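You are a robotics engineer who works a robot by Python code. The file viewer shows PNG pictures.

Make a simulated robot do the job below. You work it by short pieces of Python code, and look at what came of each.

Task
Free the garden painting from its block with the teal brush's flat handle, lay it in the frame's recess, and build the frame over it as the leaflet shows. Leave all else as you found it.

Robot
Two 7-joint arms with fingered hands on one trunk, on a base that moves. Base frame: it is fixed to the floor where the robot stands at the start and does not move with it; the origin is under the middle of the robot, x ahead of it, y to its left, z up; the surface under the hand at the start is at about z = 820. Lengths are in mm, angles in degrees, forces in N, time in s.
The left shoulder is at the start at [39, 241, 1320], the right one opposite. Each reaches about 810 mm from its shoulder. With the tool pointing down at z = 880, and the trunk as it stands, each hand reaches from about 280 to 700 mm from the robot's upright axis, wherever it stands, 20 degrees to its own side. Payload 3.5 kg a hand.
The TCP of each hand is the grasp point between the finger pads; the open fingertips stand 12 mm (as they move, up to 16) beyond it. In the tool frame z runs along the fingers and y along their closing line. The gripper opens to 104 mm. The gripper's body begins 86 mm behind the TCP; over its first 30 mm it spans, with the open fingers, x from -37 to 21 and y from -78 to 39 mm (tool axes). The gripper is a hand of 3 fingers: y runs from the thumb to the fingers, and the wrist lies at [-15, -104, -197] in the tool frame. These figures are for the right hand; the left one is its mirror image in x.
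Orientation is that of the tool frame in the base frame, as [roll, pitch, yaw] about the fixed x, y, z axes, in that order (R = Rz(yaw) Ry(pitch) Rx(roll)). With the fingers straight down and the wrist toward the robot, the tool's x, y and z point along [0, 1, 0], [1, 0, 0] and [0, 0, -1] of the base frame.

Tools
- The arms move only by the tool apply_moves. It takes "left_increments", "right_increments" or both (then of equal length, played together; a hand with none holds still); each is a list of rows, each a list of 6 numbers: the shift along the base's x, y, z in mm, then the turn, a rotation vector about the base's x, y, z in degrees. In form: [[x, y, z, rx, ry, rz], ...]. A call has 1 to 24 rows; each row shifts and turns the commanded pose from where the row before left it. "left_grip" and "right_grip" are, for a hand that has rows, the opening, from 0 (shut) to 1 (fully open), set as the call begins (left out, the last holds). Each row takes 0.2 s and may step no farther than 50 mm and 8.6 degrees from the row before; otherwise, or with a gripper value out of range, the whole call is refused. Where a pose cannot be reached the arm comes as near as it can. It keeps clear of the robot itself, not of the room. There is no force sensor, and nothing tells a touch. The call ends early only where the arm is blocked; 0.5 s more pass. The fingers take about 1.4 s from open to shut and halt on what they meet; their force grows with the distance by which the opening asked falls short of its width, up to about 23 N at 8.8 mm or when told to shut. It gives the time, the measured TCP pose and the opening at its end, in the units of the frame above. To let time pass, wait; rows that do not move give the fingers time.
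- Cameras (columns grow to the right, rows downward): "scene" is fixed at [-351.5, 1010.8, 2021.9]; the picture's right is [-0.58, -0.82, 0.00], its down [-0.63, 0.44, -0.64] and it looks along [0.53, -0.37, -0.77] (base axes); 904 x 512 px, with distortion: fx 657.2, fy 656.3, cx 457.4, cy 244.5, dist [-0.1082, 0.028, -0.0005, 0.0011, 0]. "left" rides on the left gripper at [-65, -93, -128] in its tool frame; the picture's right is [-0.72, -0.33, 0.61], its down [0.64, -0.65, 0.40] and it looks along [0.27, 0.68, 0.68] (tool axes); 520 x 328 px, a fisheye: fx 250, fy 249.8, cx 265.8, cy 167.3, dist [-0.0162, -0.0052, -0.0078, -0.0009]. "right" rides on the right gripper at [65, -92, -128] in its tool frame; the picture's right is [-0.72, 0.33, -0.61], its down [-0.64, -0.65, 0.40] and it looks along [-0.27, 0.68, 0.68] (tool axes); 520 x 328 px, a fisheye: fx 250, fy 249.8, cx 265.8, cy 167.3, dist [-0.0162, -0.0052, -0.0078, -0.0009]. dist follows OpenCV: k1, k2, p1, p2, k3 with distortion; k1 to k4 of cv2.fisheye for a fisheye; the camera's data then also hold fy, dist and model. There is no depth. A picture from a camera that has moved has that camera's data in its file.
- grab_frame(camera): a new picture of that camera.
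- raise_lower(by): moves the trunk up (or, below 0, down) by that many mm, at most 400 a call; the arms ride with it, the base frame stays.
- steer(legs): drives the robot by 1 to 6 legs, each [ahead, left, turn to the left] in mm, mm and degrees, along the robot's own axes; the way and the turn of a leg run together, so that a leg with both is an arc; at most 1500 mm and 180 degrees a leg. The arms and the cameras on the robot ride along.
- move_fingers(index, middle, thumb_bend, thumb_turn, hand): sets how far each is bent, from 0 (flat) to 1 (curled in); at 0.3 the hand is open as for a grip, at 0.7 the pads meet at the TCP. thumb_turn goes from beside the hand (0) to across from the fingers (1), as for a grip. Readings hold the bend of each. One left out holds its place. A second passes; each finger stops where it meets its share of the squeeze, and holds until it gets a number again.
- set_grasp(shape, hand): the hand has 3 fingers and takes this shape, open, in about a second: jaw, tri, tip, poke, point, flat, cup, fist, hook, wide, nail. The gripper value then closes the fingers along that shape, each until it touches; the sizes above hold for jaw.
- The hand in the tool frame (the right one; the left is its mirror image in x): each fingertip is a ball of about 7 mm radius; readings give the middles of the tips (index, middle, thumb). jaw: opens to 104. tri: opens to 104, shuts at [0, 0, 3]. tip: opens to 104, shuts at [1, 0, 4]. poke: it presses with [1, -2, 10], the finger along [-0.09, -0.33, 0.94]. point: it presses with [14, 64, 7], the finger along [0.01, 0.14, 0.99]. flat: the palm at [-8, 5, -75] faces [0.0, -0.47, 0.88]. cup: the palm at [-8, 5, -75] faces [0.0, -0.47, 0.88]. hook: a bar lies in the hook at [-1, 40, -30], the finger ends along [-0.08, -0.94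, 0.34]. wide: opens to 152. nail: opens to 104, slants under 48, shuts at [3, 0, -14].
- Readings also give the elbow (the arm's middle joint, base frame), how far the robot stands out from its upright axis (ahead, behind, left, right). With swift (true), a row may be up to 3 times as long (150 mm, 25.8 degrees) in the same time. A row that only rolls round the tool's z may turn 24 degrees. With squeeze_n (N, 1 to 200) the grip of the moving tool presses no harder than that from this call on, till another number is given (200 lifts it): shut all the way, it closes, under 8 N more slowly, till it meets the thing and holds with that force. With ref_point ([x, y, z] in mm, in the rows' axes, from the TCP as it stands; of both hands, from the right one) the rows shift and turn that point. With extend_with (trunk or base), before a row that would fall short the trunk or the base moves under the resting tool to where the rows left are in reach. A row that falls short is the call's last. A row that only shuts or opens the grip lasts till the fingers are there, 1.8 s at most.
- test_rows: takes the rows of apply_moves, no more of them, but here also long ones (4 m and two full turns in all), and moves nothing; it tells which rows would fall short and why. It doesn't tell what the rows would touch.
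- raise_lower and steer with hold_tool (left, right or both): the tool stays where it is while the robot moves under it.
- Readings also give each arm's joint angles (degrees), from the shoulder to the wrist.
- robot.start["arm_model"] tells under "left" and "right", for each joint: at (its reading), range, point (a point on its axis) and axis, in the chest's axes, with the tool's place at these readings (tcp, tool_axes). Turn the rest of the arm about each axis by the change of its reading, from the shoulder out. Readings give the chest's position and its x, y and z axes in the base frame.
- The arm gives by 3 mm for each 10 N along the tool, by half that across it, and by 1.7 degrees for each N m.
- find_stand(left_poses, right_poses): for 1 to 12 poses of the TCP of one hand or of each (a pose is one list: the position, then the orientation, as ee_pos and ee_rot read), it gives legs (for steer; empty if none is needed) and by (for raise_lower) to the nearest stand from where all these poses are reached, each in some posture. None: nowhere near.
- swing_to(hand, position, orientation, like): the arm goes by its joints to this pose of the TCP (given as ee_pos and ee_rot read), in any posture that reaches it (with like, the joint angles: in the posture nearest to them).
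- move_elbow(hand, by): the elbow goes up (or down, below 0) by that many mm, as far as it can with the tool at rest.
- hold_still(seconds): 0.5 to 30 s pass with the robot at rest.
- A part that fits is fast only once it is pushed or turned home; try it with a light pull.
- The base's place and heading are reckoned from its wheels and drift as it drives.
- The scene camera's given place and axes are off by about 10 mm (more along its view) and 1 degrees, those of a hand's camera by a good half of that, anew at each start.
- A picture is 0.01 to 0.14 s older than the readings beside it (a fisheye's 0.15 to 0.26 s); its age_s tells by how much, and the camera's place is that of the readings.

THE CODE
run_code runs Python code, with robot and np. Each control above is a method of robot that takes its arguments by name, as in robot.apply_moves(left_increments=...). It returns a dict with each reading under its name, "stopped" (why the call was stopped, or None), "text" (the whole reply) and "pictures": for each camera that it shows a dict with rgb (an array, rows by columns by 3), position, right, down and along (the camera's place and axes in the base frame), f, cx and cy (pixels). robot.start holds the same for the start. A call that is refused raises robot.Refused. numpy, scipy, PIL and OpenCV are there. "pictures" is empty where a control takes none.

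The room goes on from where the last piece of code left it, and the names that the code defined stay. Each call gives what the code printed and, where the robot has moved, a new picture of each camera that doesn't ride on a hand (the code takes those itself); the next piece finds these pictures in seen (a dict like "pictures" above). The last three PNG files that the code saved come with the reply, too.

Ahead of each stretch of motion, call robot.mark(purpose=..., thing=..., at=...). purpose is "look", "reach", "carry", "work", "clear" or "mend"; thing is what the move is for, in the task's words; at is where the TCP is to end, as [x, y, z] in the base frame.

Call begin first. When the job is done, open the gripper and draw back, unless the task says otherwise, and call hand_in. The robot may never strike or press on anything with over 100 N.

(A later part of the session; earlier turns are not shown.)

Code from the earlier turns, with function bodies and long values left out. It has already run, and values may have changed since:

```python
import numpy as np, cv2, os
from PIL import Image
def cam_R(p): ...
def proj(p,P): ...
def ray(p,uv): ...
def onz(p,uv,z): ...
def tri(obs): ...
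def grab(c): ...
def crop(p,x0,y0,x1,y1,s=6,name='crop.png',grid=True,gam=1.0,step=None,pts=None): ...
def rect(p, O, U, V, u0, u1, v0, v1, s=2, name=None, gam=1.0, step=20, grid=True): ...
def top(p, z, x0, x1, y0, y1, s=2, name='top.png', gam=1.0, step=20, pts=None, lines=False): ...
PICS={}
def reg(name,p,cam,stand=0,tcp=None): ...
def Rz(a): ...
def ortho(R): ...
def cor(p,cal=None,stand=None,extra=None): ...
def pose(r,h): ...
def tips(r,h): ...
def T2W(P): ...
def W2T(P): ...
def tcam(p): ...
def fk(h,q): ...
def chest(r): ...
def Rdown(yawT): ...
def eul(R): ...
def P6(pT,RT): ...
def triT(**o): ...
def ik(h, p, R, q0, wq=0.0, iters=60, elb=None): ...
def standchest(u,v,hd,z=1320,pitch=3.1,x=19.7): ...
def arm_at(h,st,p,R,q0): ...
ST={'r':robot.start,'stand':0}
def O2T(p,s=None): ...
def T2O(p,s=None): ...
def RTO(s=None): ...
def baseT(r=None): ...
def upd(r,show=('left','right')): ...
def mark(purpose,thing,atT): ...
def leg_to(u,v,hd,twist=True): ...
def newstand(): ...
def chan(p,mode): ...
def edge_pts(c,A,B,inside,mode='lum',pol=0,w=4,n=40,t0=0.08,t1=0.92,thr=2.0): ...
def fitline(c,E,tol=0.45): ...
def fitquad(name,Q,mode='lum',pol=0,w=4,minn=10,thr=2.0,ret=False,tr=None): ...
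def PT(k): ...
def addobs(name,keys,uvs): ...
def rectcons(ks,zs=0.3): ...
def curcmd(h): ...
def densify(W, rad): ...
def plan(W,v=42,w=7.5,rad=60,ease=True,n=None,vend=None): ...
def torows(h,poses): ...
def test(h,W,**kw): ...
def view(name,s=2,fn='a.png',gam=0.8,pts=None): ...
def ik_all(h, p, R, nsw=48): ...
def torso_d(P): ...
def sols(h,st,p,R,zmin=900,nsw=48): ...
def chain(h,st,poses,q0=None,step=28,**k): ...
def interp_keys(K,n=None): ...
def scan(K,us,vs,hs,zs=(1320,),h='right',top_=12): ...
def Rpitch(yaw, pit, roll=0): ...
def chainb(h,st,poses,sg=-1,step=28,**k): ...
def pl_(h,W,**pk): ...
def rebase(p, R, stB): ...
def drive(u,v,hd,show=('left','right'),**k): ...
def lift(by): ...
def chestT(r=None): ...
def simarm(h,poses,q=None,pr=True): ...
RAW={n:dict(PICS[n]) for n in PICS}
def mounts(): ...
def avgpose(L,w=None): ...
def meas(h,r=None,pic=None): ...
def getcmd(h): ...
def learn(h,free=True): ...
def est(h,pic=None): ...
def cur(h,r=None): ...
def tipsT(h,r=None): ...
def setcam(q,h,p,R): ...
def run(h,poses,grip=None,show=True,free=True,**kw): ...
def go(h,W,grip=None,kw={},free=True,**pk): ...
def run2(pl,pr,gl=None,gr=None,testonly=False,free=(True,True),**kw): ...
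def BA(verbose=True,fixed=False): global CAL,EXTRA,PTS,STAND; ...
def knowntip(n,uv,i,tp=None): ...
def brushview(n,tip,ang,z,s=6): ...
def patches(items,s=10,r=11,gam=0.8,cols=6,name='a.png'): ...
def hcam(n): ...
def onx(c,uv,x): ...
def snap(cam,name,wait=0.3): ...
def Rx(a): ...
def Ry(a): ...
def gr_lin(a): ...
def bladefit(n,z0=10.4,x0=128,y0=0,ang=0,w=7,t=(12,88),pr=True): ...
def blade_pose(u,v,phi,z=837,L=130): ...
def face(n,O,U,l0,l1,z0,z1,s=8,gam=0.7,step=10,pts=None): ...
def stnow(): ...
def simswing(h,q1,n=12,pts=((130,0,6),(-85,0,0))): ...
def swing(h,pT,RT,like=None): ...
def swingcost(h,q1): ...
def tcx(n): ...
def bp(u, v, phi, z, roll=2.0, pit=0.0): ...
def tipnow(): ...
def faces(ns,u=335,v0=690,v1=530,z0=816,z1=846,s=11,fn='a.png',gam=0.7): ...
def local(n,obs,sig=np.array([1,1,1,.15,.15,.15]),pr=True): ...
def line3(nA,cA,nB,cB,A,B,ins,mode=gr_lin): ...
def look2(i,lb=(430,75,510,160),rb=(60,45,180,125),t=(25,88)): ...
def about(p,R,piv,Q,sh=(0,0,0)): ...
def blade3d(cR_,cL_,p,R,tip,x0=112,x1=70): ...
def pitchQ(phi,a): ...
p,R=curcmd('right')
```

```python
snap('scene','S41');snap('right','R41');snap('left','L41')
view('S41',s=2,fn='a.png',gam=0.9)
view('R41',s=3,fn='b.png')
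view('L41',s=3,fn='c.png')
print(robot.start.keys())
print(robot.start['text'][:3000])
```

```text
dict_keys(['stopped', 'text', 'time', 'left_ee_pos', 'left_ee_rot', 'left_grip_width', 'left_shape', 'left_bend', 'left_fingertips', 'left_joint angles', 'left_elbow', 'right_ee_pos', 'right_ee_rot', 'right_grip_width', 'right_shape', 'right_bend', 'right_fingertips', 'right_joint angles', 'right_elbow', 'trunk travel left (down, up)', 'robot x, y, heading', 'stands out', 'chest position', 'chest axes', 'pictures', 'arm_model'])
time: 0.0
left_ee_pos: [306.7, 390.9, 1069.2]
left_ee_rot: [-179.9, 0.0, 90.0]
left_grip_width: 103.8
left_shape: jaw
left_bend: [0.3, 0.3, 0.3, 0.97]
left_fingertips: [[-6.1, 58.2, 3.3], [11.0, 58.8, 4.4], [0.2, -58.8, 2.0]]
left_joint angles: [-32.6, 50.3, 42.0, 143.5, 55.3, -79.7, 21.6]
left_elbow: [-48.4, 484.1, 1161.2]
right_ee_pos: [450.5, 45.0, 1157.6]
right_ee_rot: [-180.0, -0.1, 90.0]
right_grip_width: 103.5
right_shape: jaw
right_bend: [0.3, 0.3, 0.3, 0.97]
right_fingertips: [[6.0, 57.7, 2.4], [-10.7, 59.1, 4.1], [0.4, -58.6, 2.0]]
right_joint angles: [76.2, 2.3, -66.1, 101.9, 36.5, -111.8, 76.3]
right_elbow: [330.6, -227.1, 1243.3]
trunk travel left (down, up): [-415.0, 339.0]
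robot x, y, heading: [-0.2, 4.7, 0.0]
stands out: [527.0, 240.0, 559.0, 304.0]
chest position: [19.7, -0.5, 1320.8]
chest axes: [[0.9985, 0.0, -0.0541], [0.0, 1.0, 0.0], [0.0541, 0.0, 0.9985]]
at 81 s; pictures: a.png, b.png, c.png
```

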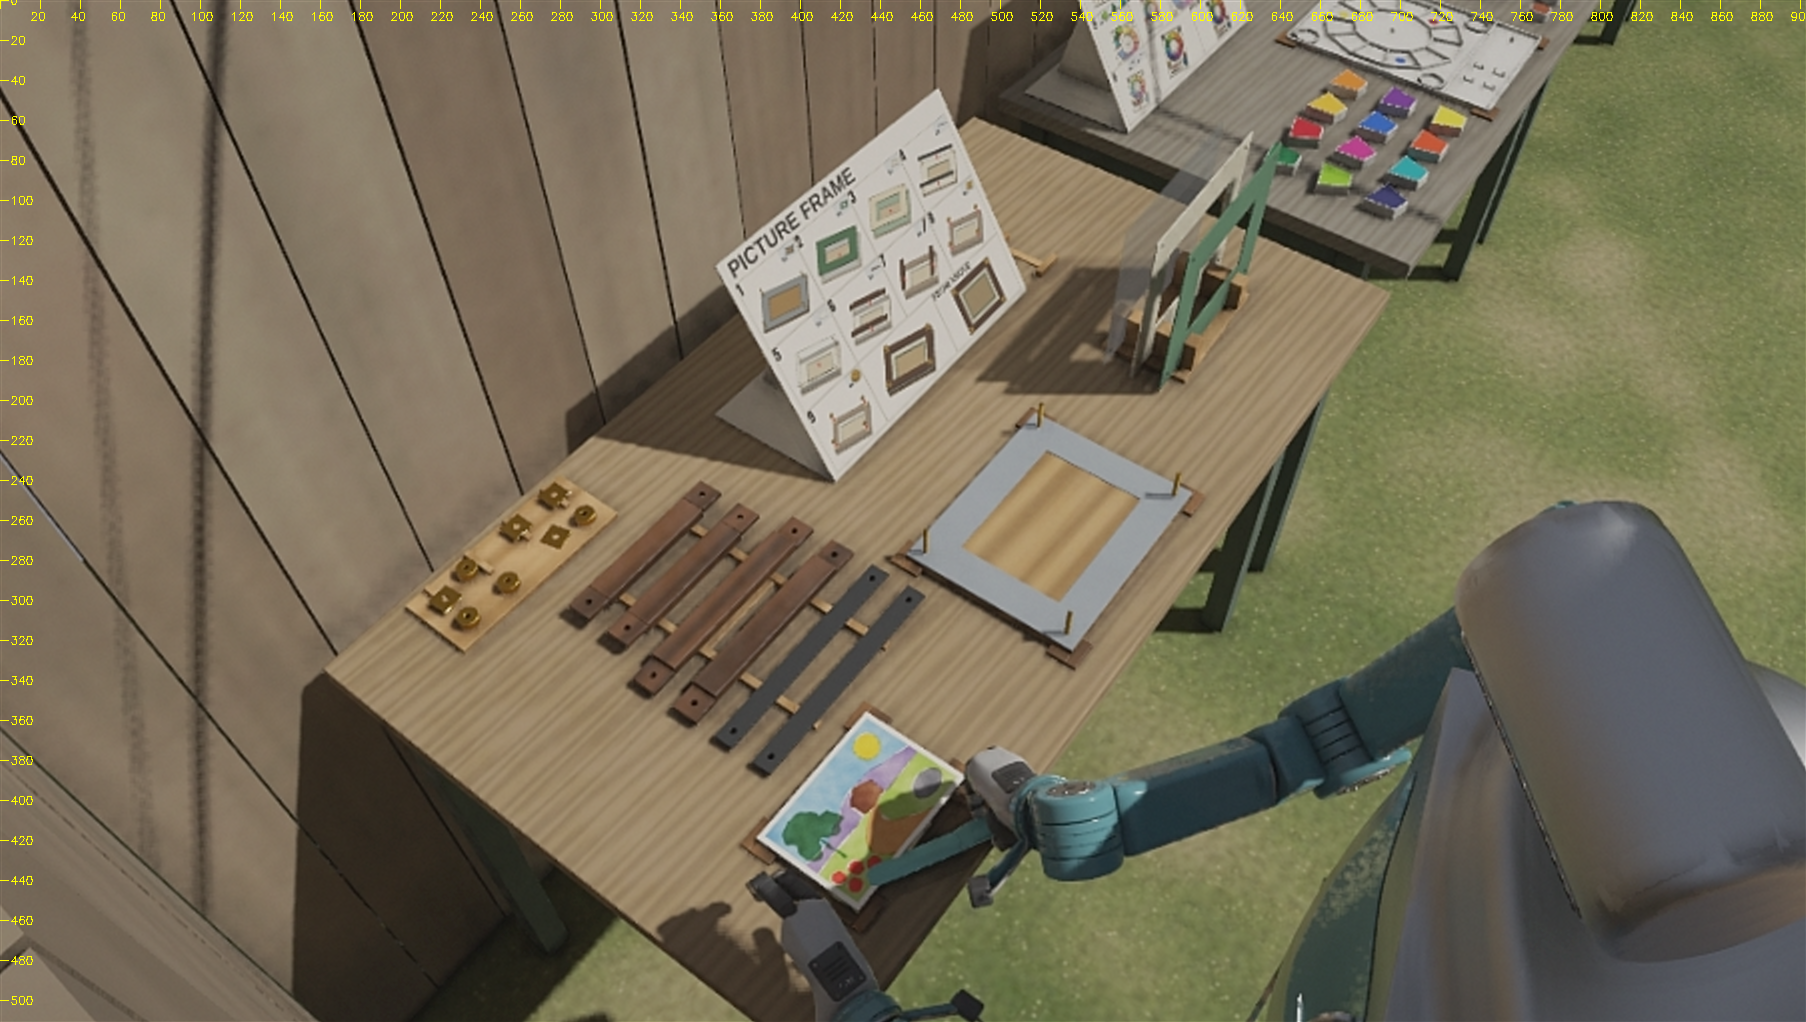

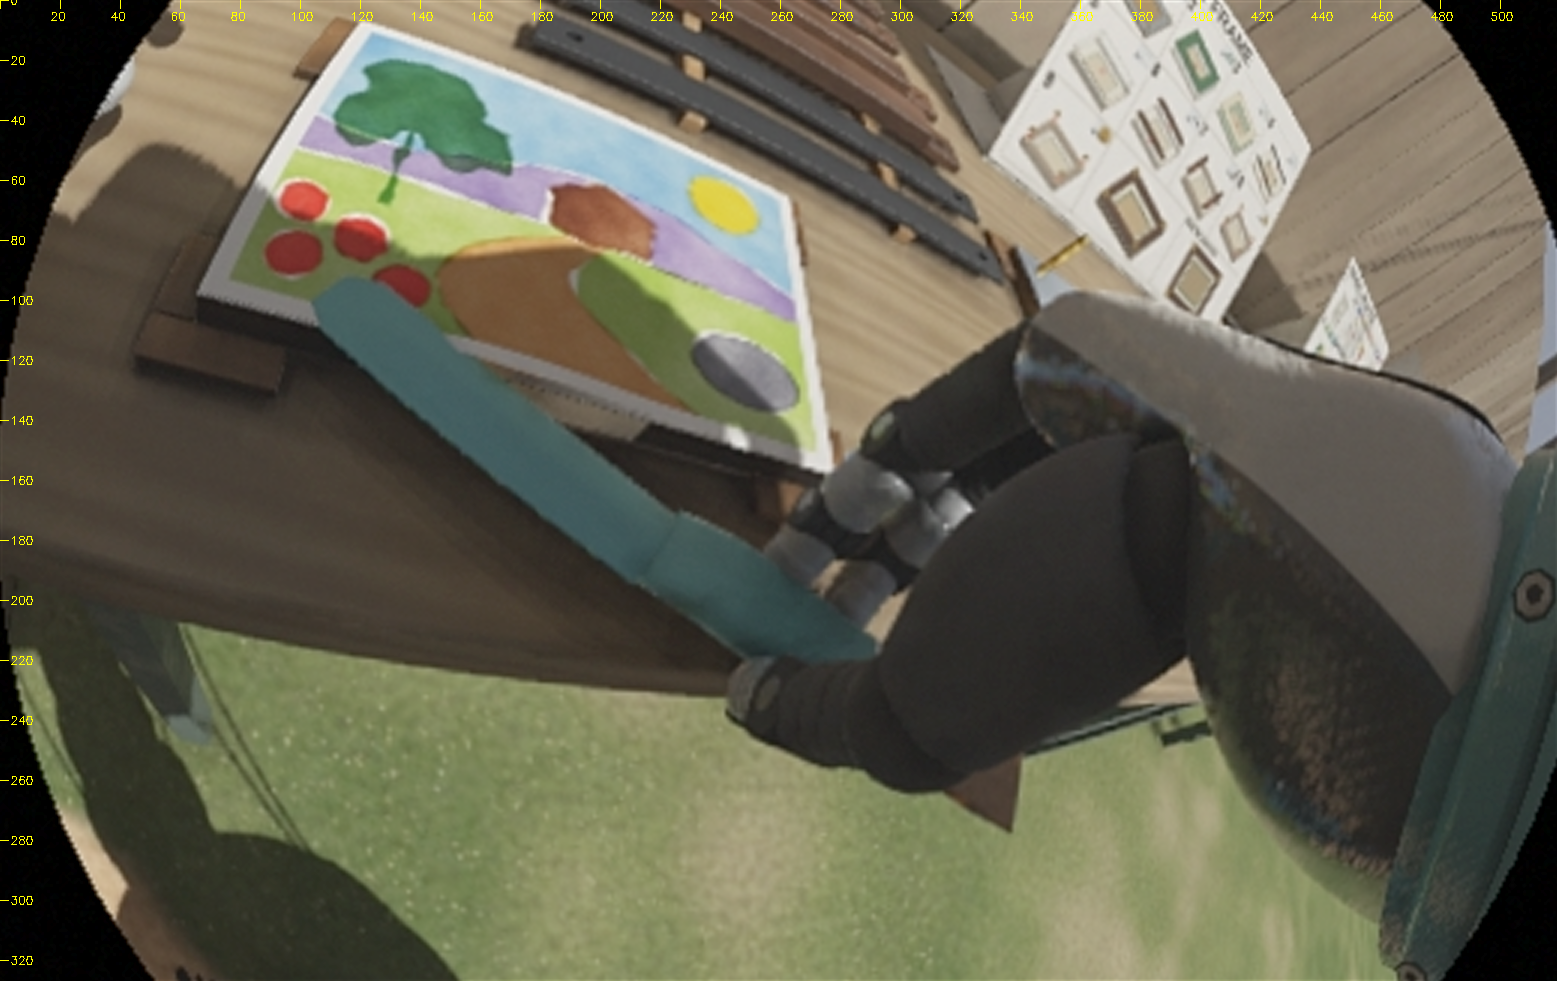

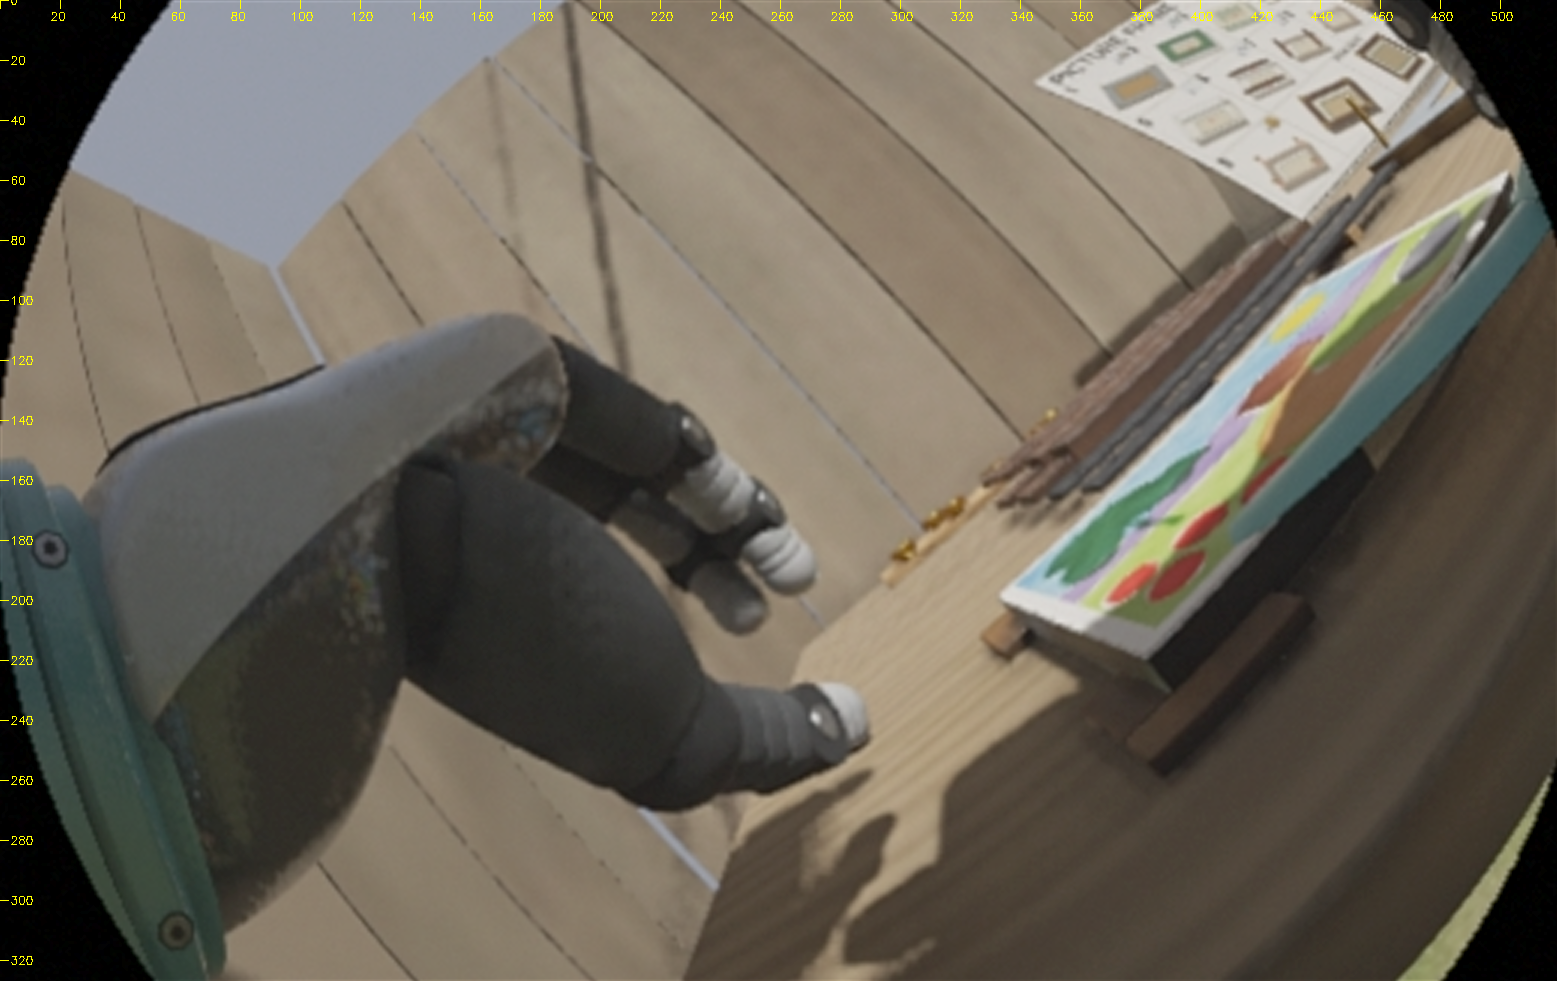

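```python
print(list(PICS.keys()))
for n in PICS:
    if n[0]=='R' and n[1:].isdigit() and int(n[1:])>=28:
        p,R=RAW[n]['tcp']; 
        print(n, PICS[n].get('stand'), np.round(O2T(p),1), np.round((RTO().T@R)[:,0],3))
ims=[]
for i in range(33,41):
    if f'R{i}' in PICS:
        im=crop(PICS[f'R{i}'],60,50,220,160,s=4,name='t.png',gam=0.75,grid=False); cv2.putText(im,f'R{i}',(5,20),0,0.7,(255,255,0),2); ims.append(im)
while len(ims)%3: ims.append(np.zeros_like(ims[0]))
Image.fromarray(np.vstack([np.hstack(ims[i:i+3]) for i in range(0,len(ims),3)])).save('a.png')
ims=[]
for i in range(33,41):
    if f'L{i}' in PICS:
        im=crop(PICS[f'L{i}'],390,70,518,200,s=5,name='t.png',gam=0.75,grid=False); cv2.putText(im,f'L{i}',(5,20),0,0.7,(255,255,0),2); ims.append(im)
while len(ims)%3: ims.append(np.zeros_like(ims[0]))
Image.fromarray(np.vstack([np.hstack(ims[i:i+3]) for i in range(0,len(ims),3)])).save('b.png')
```

```text
['S0', 'L0', 'R0', 'L1', 'R1', 'S1', 'R2', 'R3', 'R4', 'R5', 'R6', 'L6', 'S6', 'R7', 'L7', 'S7', 'R8', 'R9', 'R10', 'R11', 'R12', 'R13', 'R14', 'R15', 'R16', 'R17', 'R18', 'R19', 'R20', 'R21', 'R22', 'R23', 'R24', 'R25', 'R26', 'R27', 'R28', 'L28', 'S28', 'R29', 'R30', 'L30', 'R31', 'L31', 'R32', 'L32', 'R33', 'L33', 'R34', 'L34', 'R35', 'L35', 'R36', 'L36', 'S36', 'R37', 'L37', 'R38', 'L38', 'R39', 'L39', 'R40', 'L40', 'S41', 'R41', 'L41']
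R28 3 [ 317.1  500.9 1060.4] [-0.237  0.971  0.003]
R29 3 [290.8 345.  979.5] [-0.138  0.99  -0.003]
R30 3 [226.5 520.9 848.8] [0.705 0.709 0.003]
R31 3 [234.2 534.9 840.2] [ 0.705  0.709 -0.005]
R32 3 [240.  543.  840.8] [ 0.705  0.709 -0.005]
R33 3 [246.8 549.1 840.8] [ 0.705  0.709 -0.005]
R34 3 [243.2 547.9 837.9] [ 0.704  0.71  -0.016]
R35 3 [246.7 547.8 838.4] [ 0.704  0.71  -0.016]
R36 3 [249.1 546.4 841.4] [ 0.703  0.711 -0.012]
R37 3 [290.  510.9 847.8] [ 0.342  0.94  -0.005]
R38 3 [264.4 517.6 847. ] [0.531 0.847 0.005]
R39 3 [268.2 559.9 846.4] [0.529 0.848 0.003]
R40 3 [280.4 576.6 846.2] [0.529 0.848 0.003]
R41 3 [280.4 576.6 846.2] [0.529 0.848 0.003]
at 81 s; pictures: a.png, t.png, b.png
```

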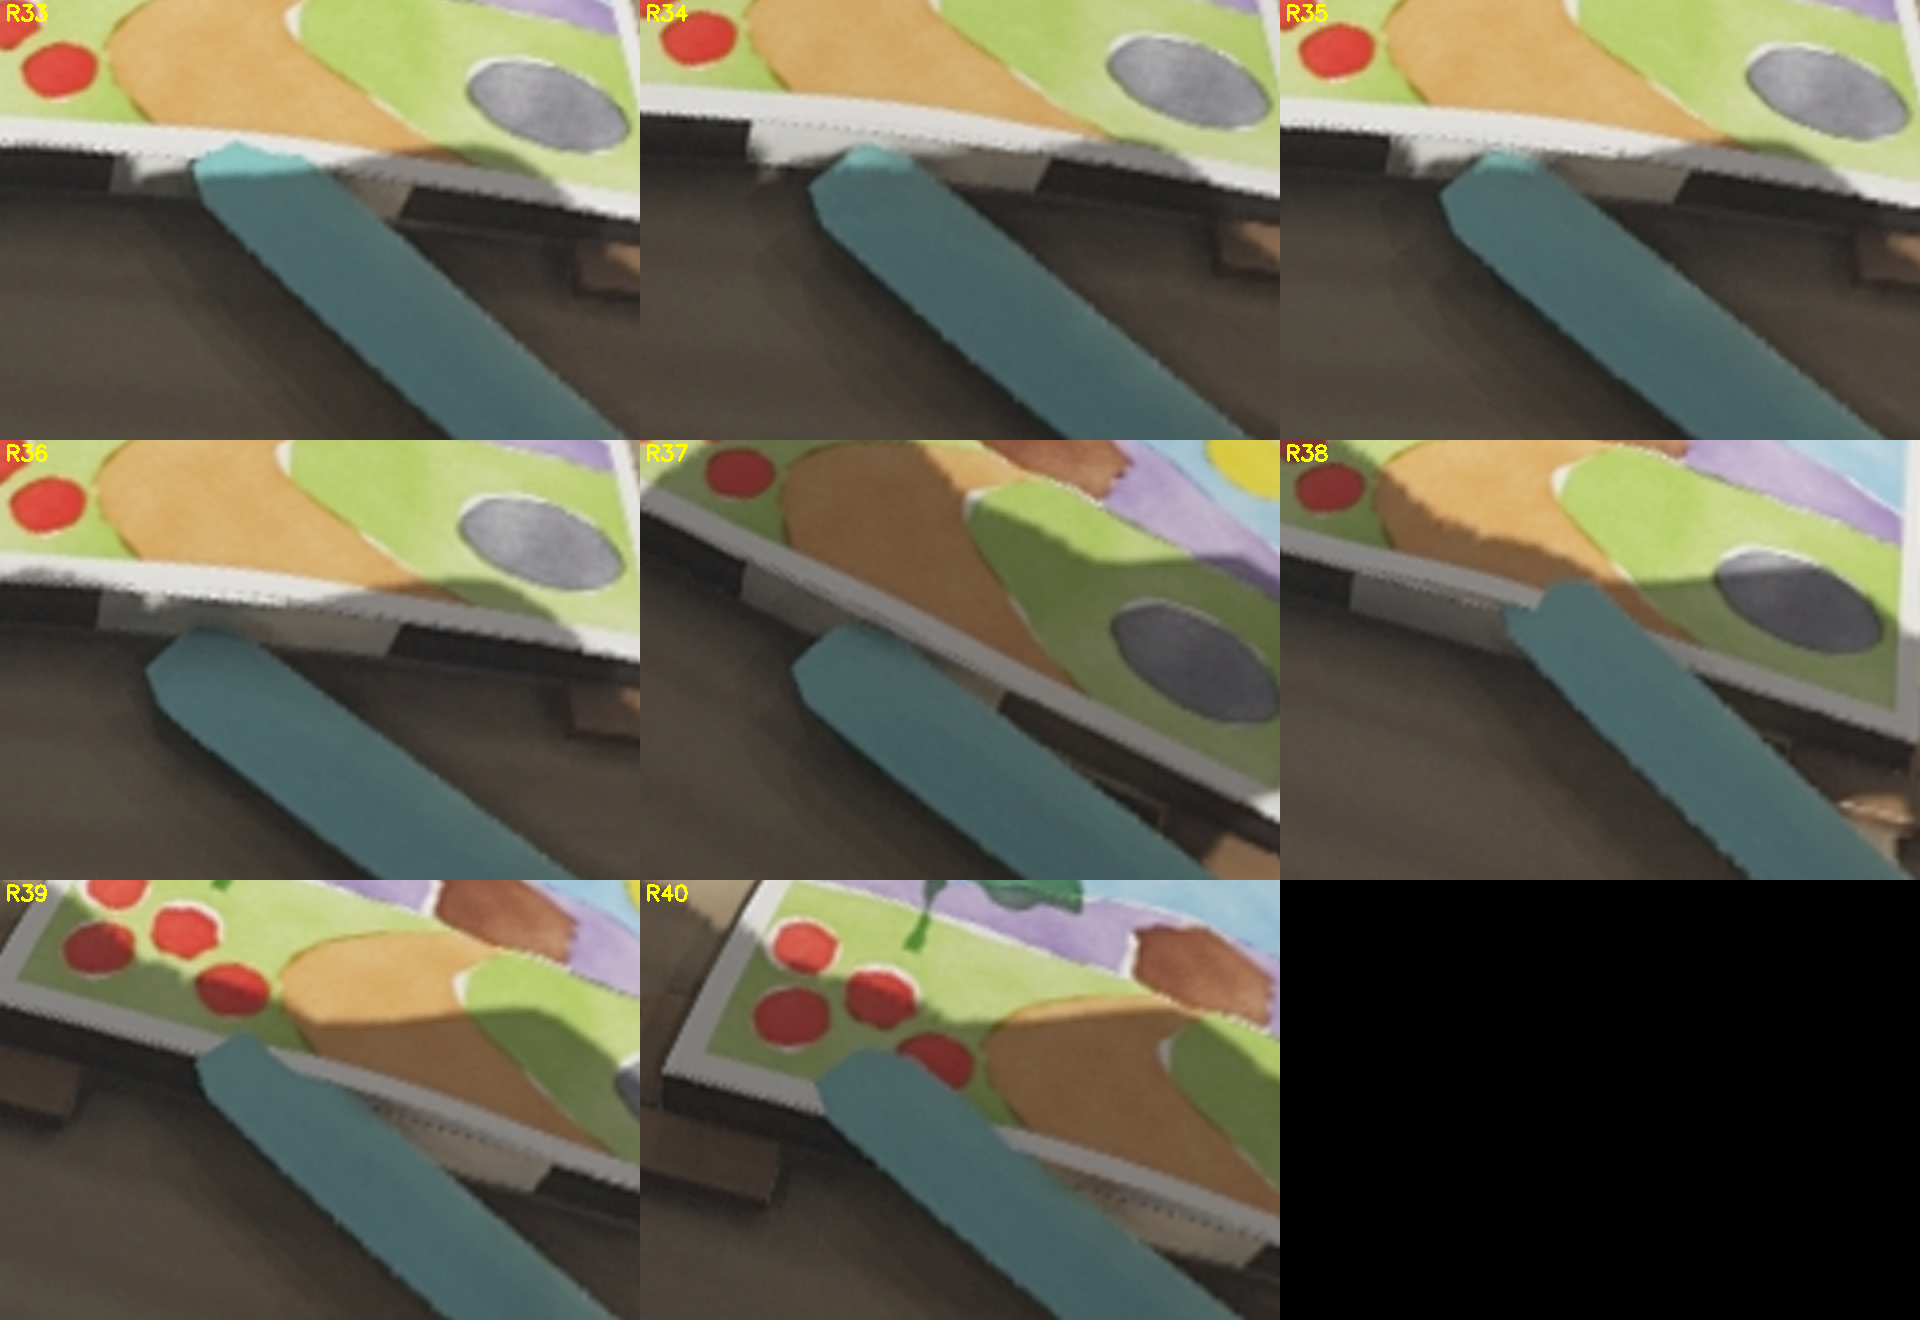

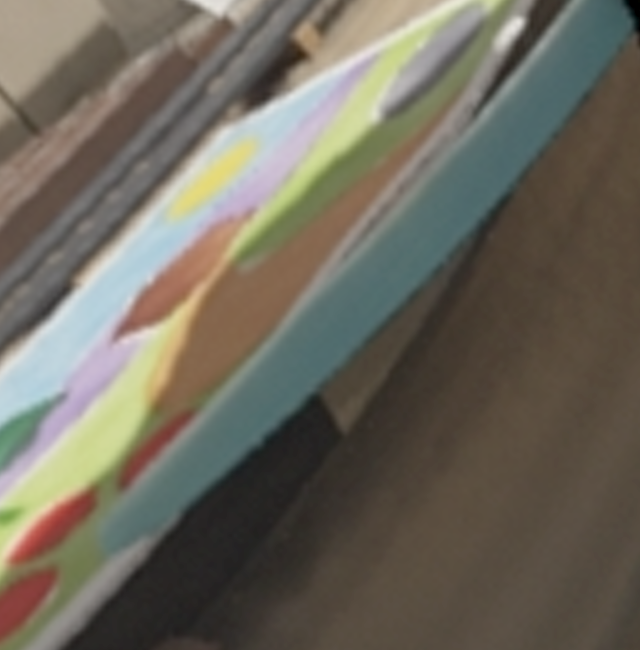

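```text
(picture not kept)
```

```python
faces(['L32','L34','L37','L38','L39','L41'],u=337,v0=720,v1=560,z0=818,z1=842,s=12,fn='a.png',gam=0.6)
faces(['R32','R34','R37','R38','R39','R41'],u=337,v0=720,v1=560,z0=818,z1=842,s=12,fn='b.png',gam=0.6)
```

```text
at 81 s; pictures: a.png, b.png
```

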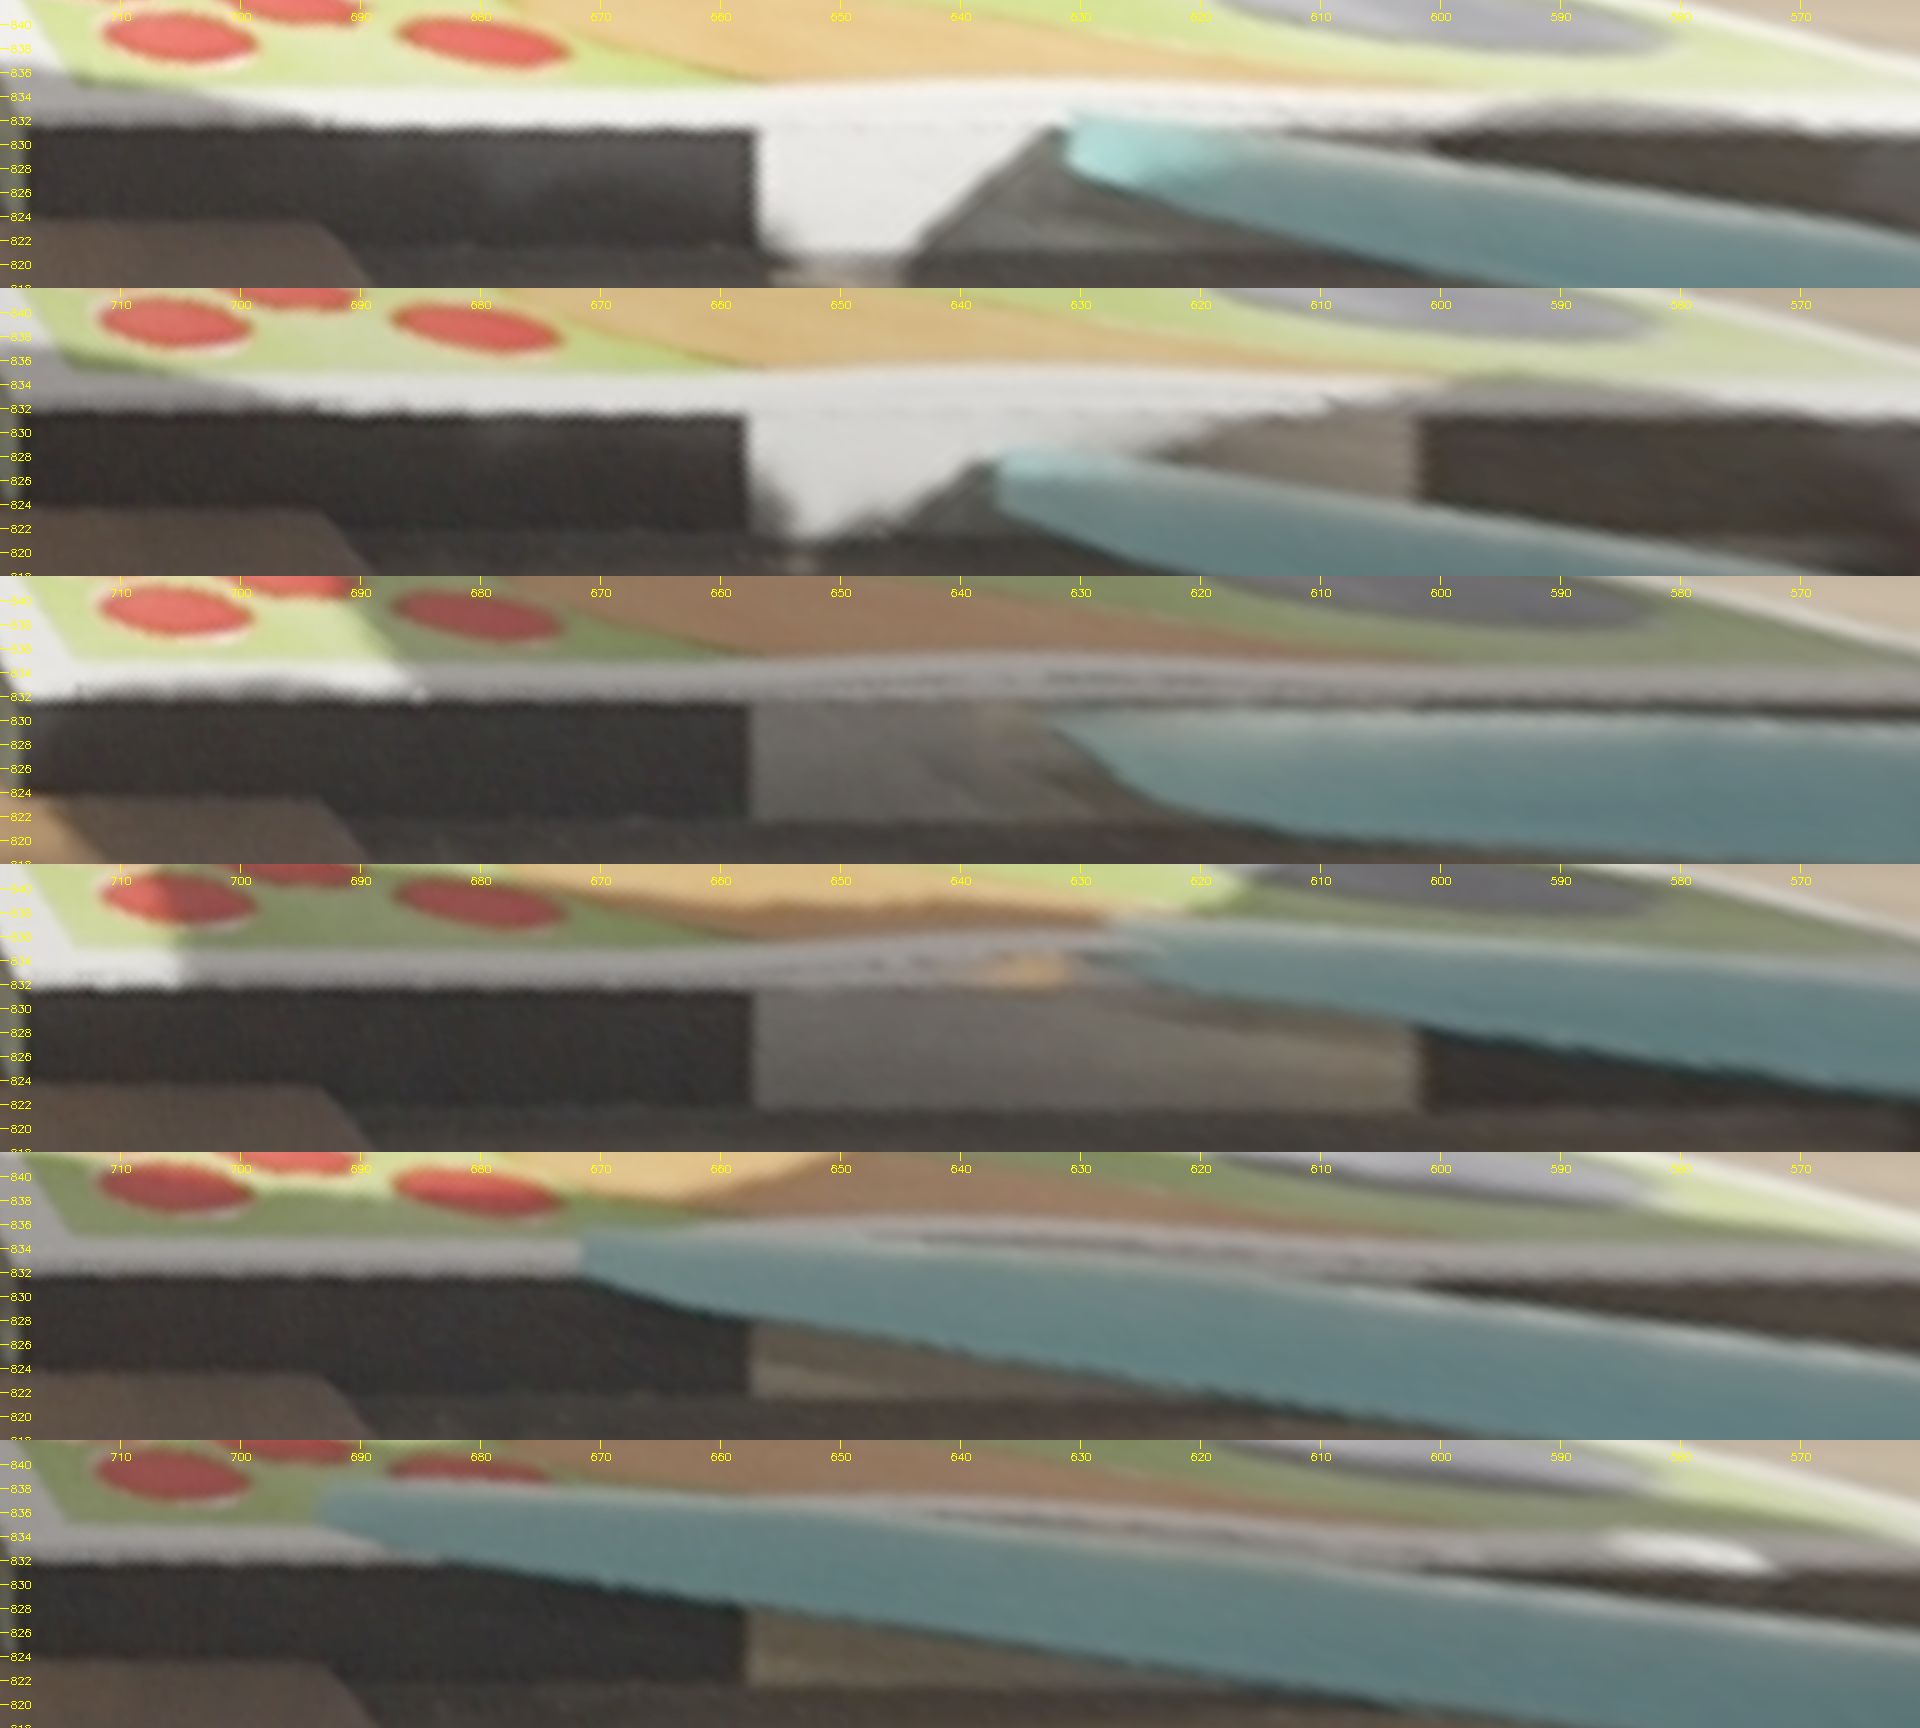

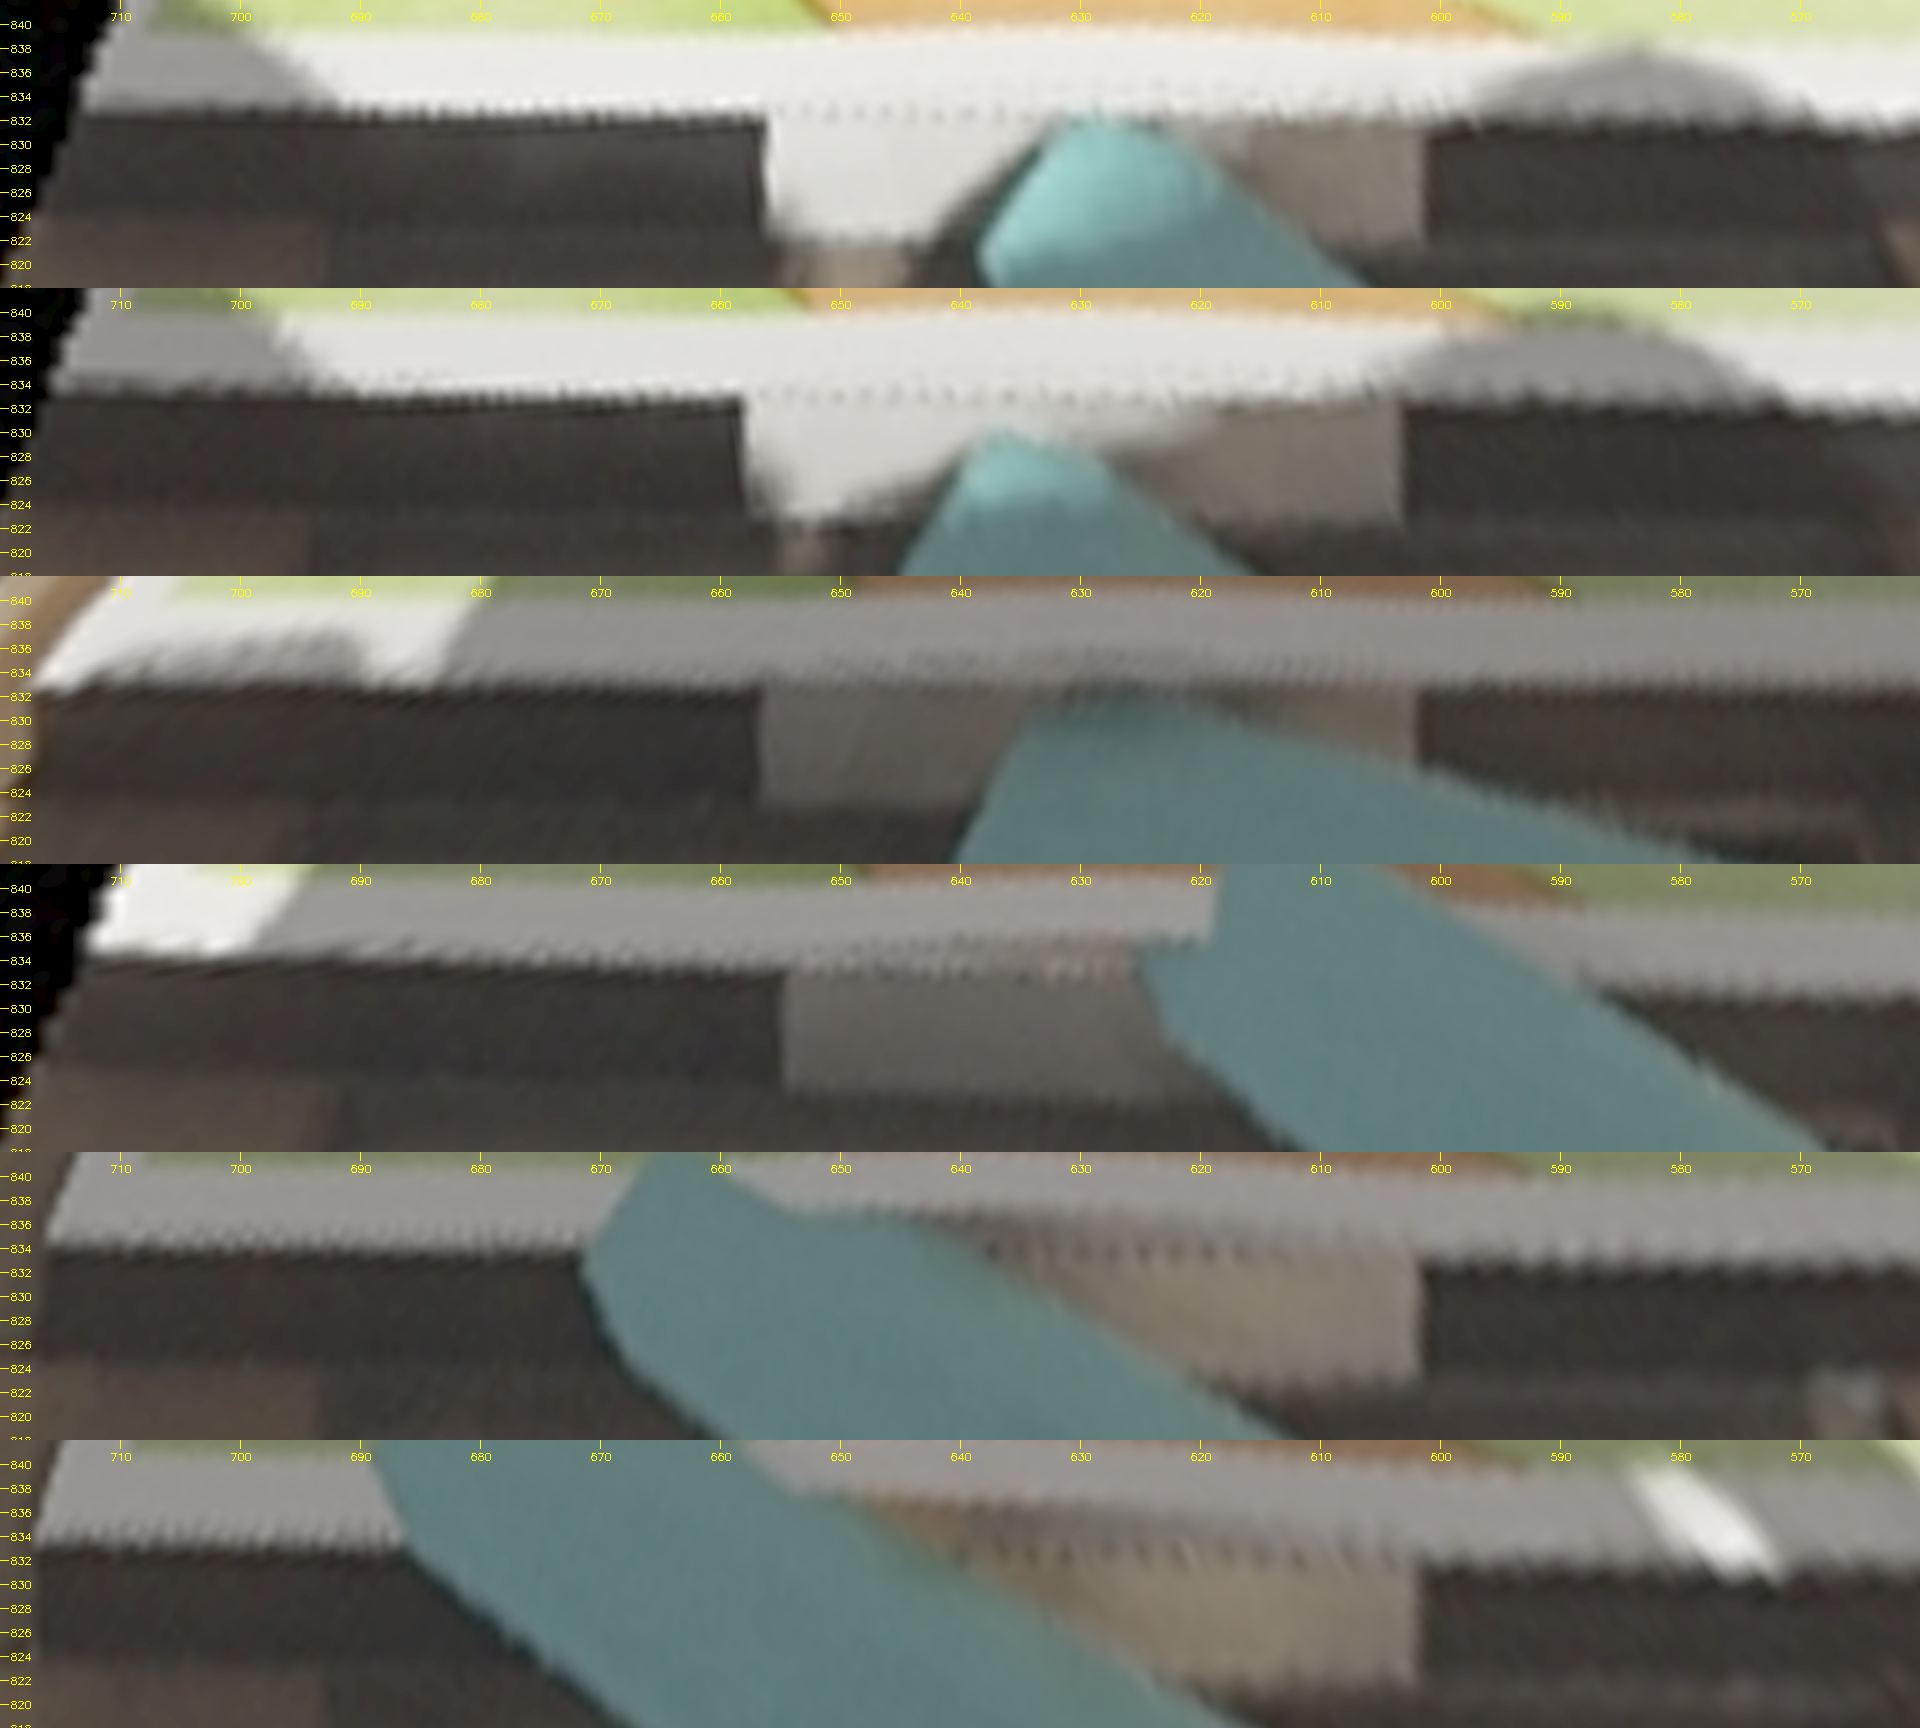

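```python
ims=[]
for n in ['R30','R33','R35','R37','R38','R39','R41']:
    c=hcam(n)
    # view from above in the tool frame (x along blade)
    I=rect(c,[0,0,10],[1,0,0],[0,1,0],-10,150,-30,30,6,gam=0.7)
    cv2.putText(I,n,(5,20),0,0.7,(255,255,0),2)
    cv2.line(I,(0,180),(I.shape[1],180),(255,0,0),1)
    ims.append(I)
ims.append(np.zeros_like(ims[0]))
Image.fromarray(np.vstack([np.hstack(ims[i:i+2]) for i in range(0,8,2)])).save('a.png')
r=ST['r']; print(r['right_fingertips'],r['right_bend'],r['right_grip_width'])
for n in ['R30','R33','R35','R37','R38','R39','R41']: print(n,PICS[n]['tips'].round(1).tolist())
```

```text
[[7.0, 16.0, 5.3], [-10.4, 17.2, 4.2], [-0.2, -16.1, 1.7]] [0.63, 0.63, 0.63, 1.0] 18.0
R30 [[5.3, 16.8, 4.6], [-11.2, 16.2, 3.0], [0.4, -16.4, 3.0]]
R33 [[5.3, 16.8, 4.6], [-11.2, 16.3, 3.8], [0.4, -16.4, 3.0]]
R35 [[5.5, 15.2, 3.5], [-10.6, 17.1, 3.2], [-0.6, -16.3, 3.7]]
R37 [[5.5, 15.2, 3.5], [-10.6, 16.1, 3.3], [-0.6, -16.3, 3.7]]
R38 [[7.0, 16.0, 5.3], [-11.3, 15.5, 3.3], [1.7, -15.5, 2.8]]
R39 [[7.0, 16.0, 5.3], [-11.3, 15.5, 3.3], [1.2, -16.3, 1.7]]
R41 [[7.0, 16.0, 5.3], [-10.4, 17.2, 4.2], [-0.2, -16.1, 1.7]]
at 81 s; pictures: a.png
```

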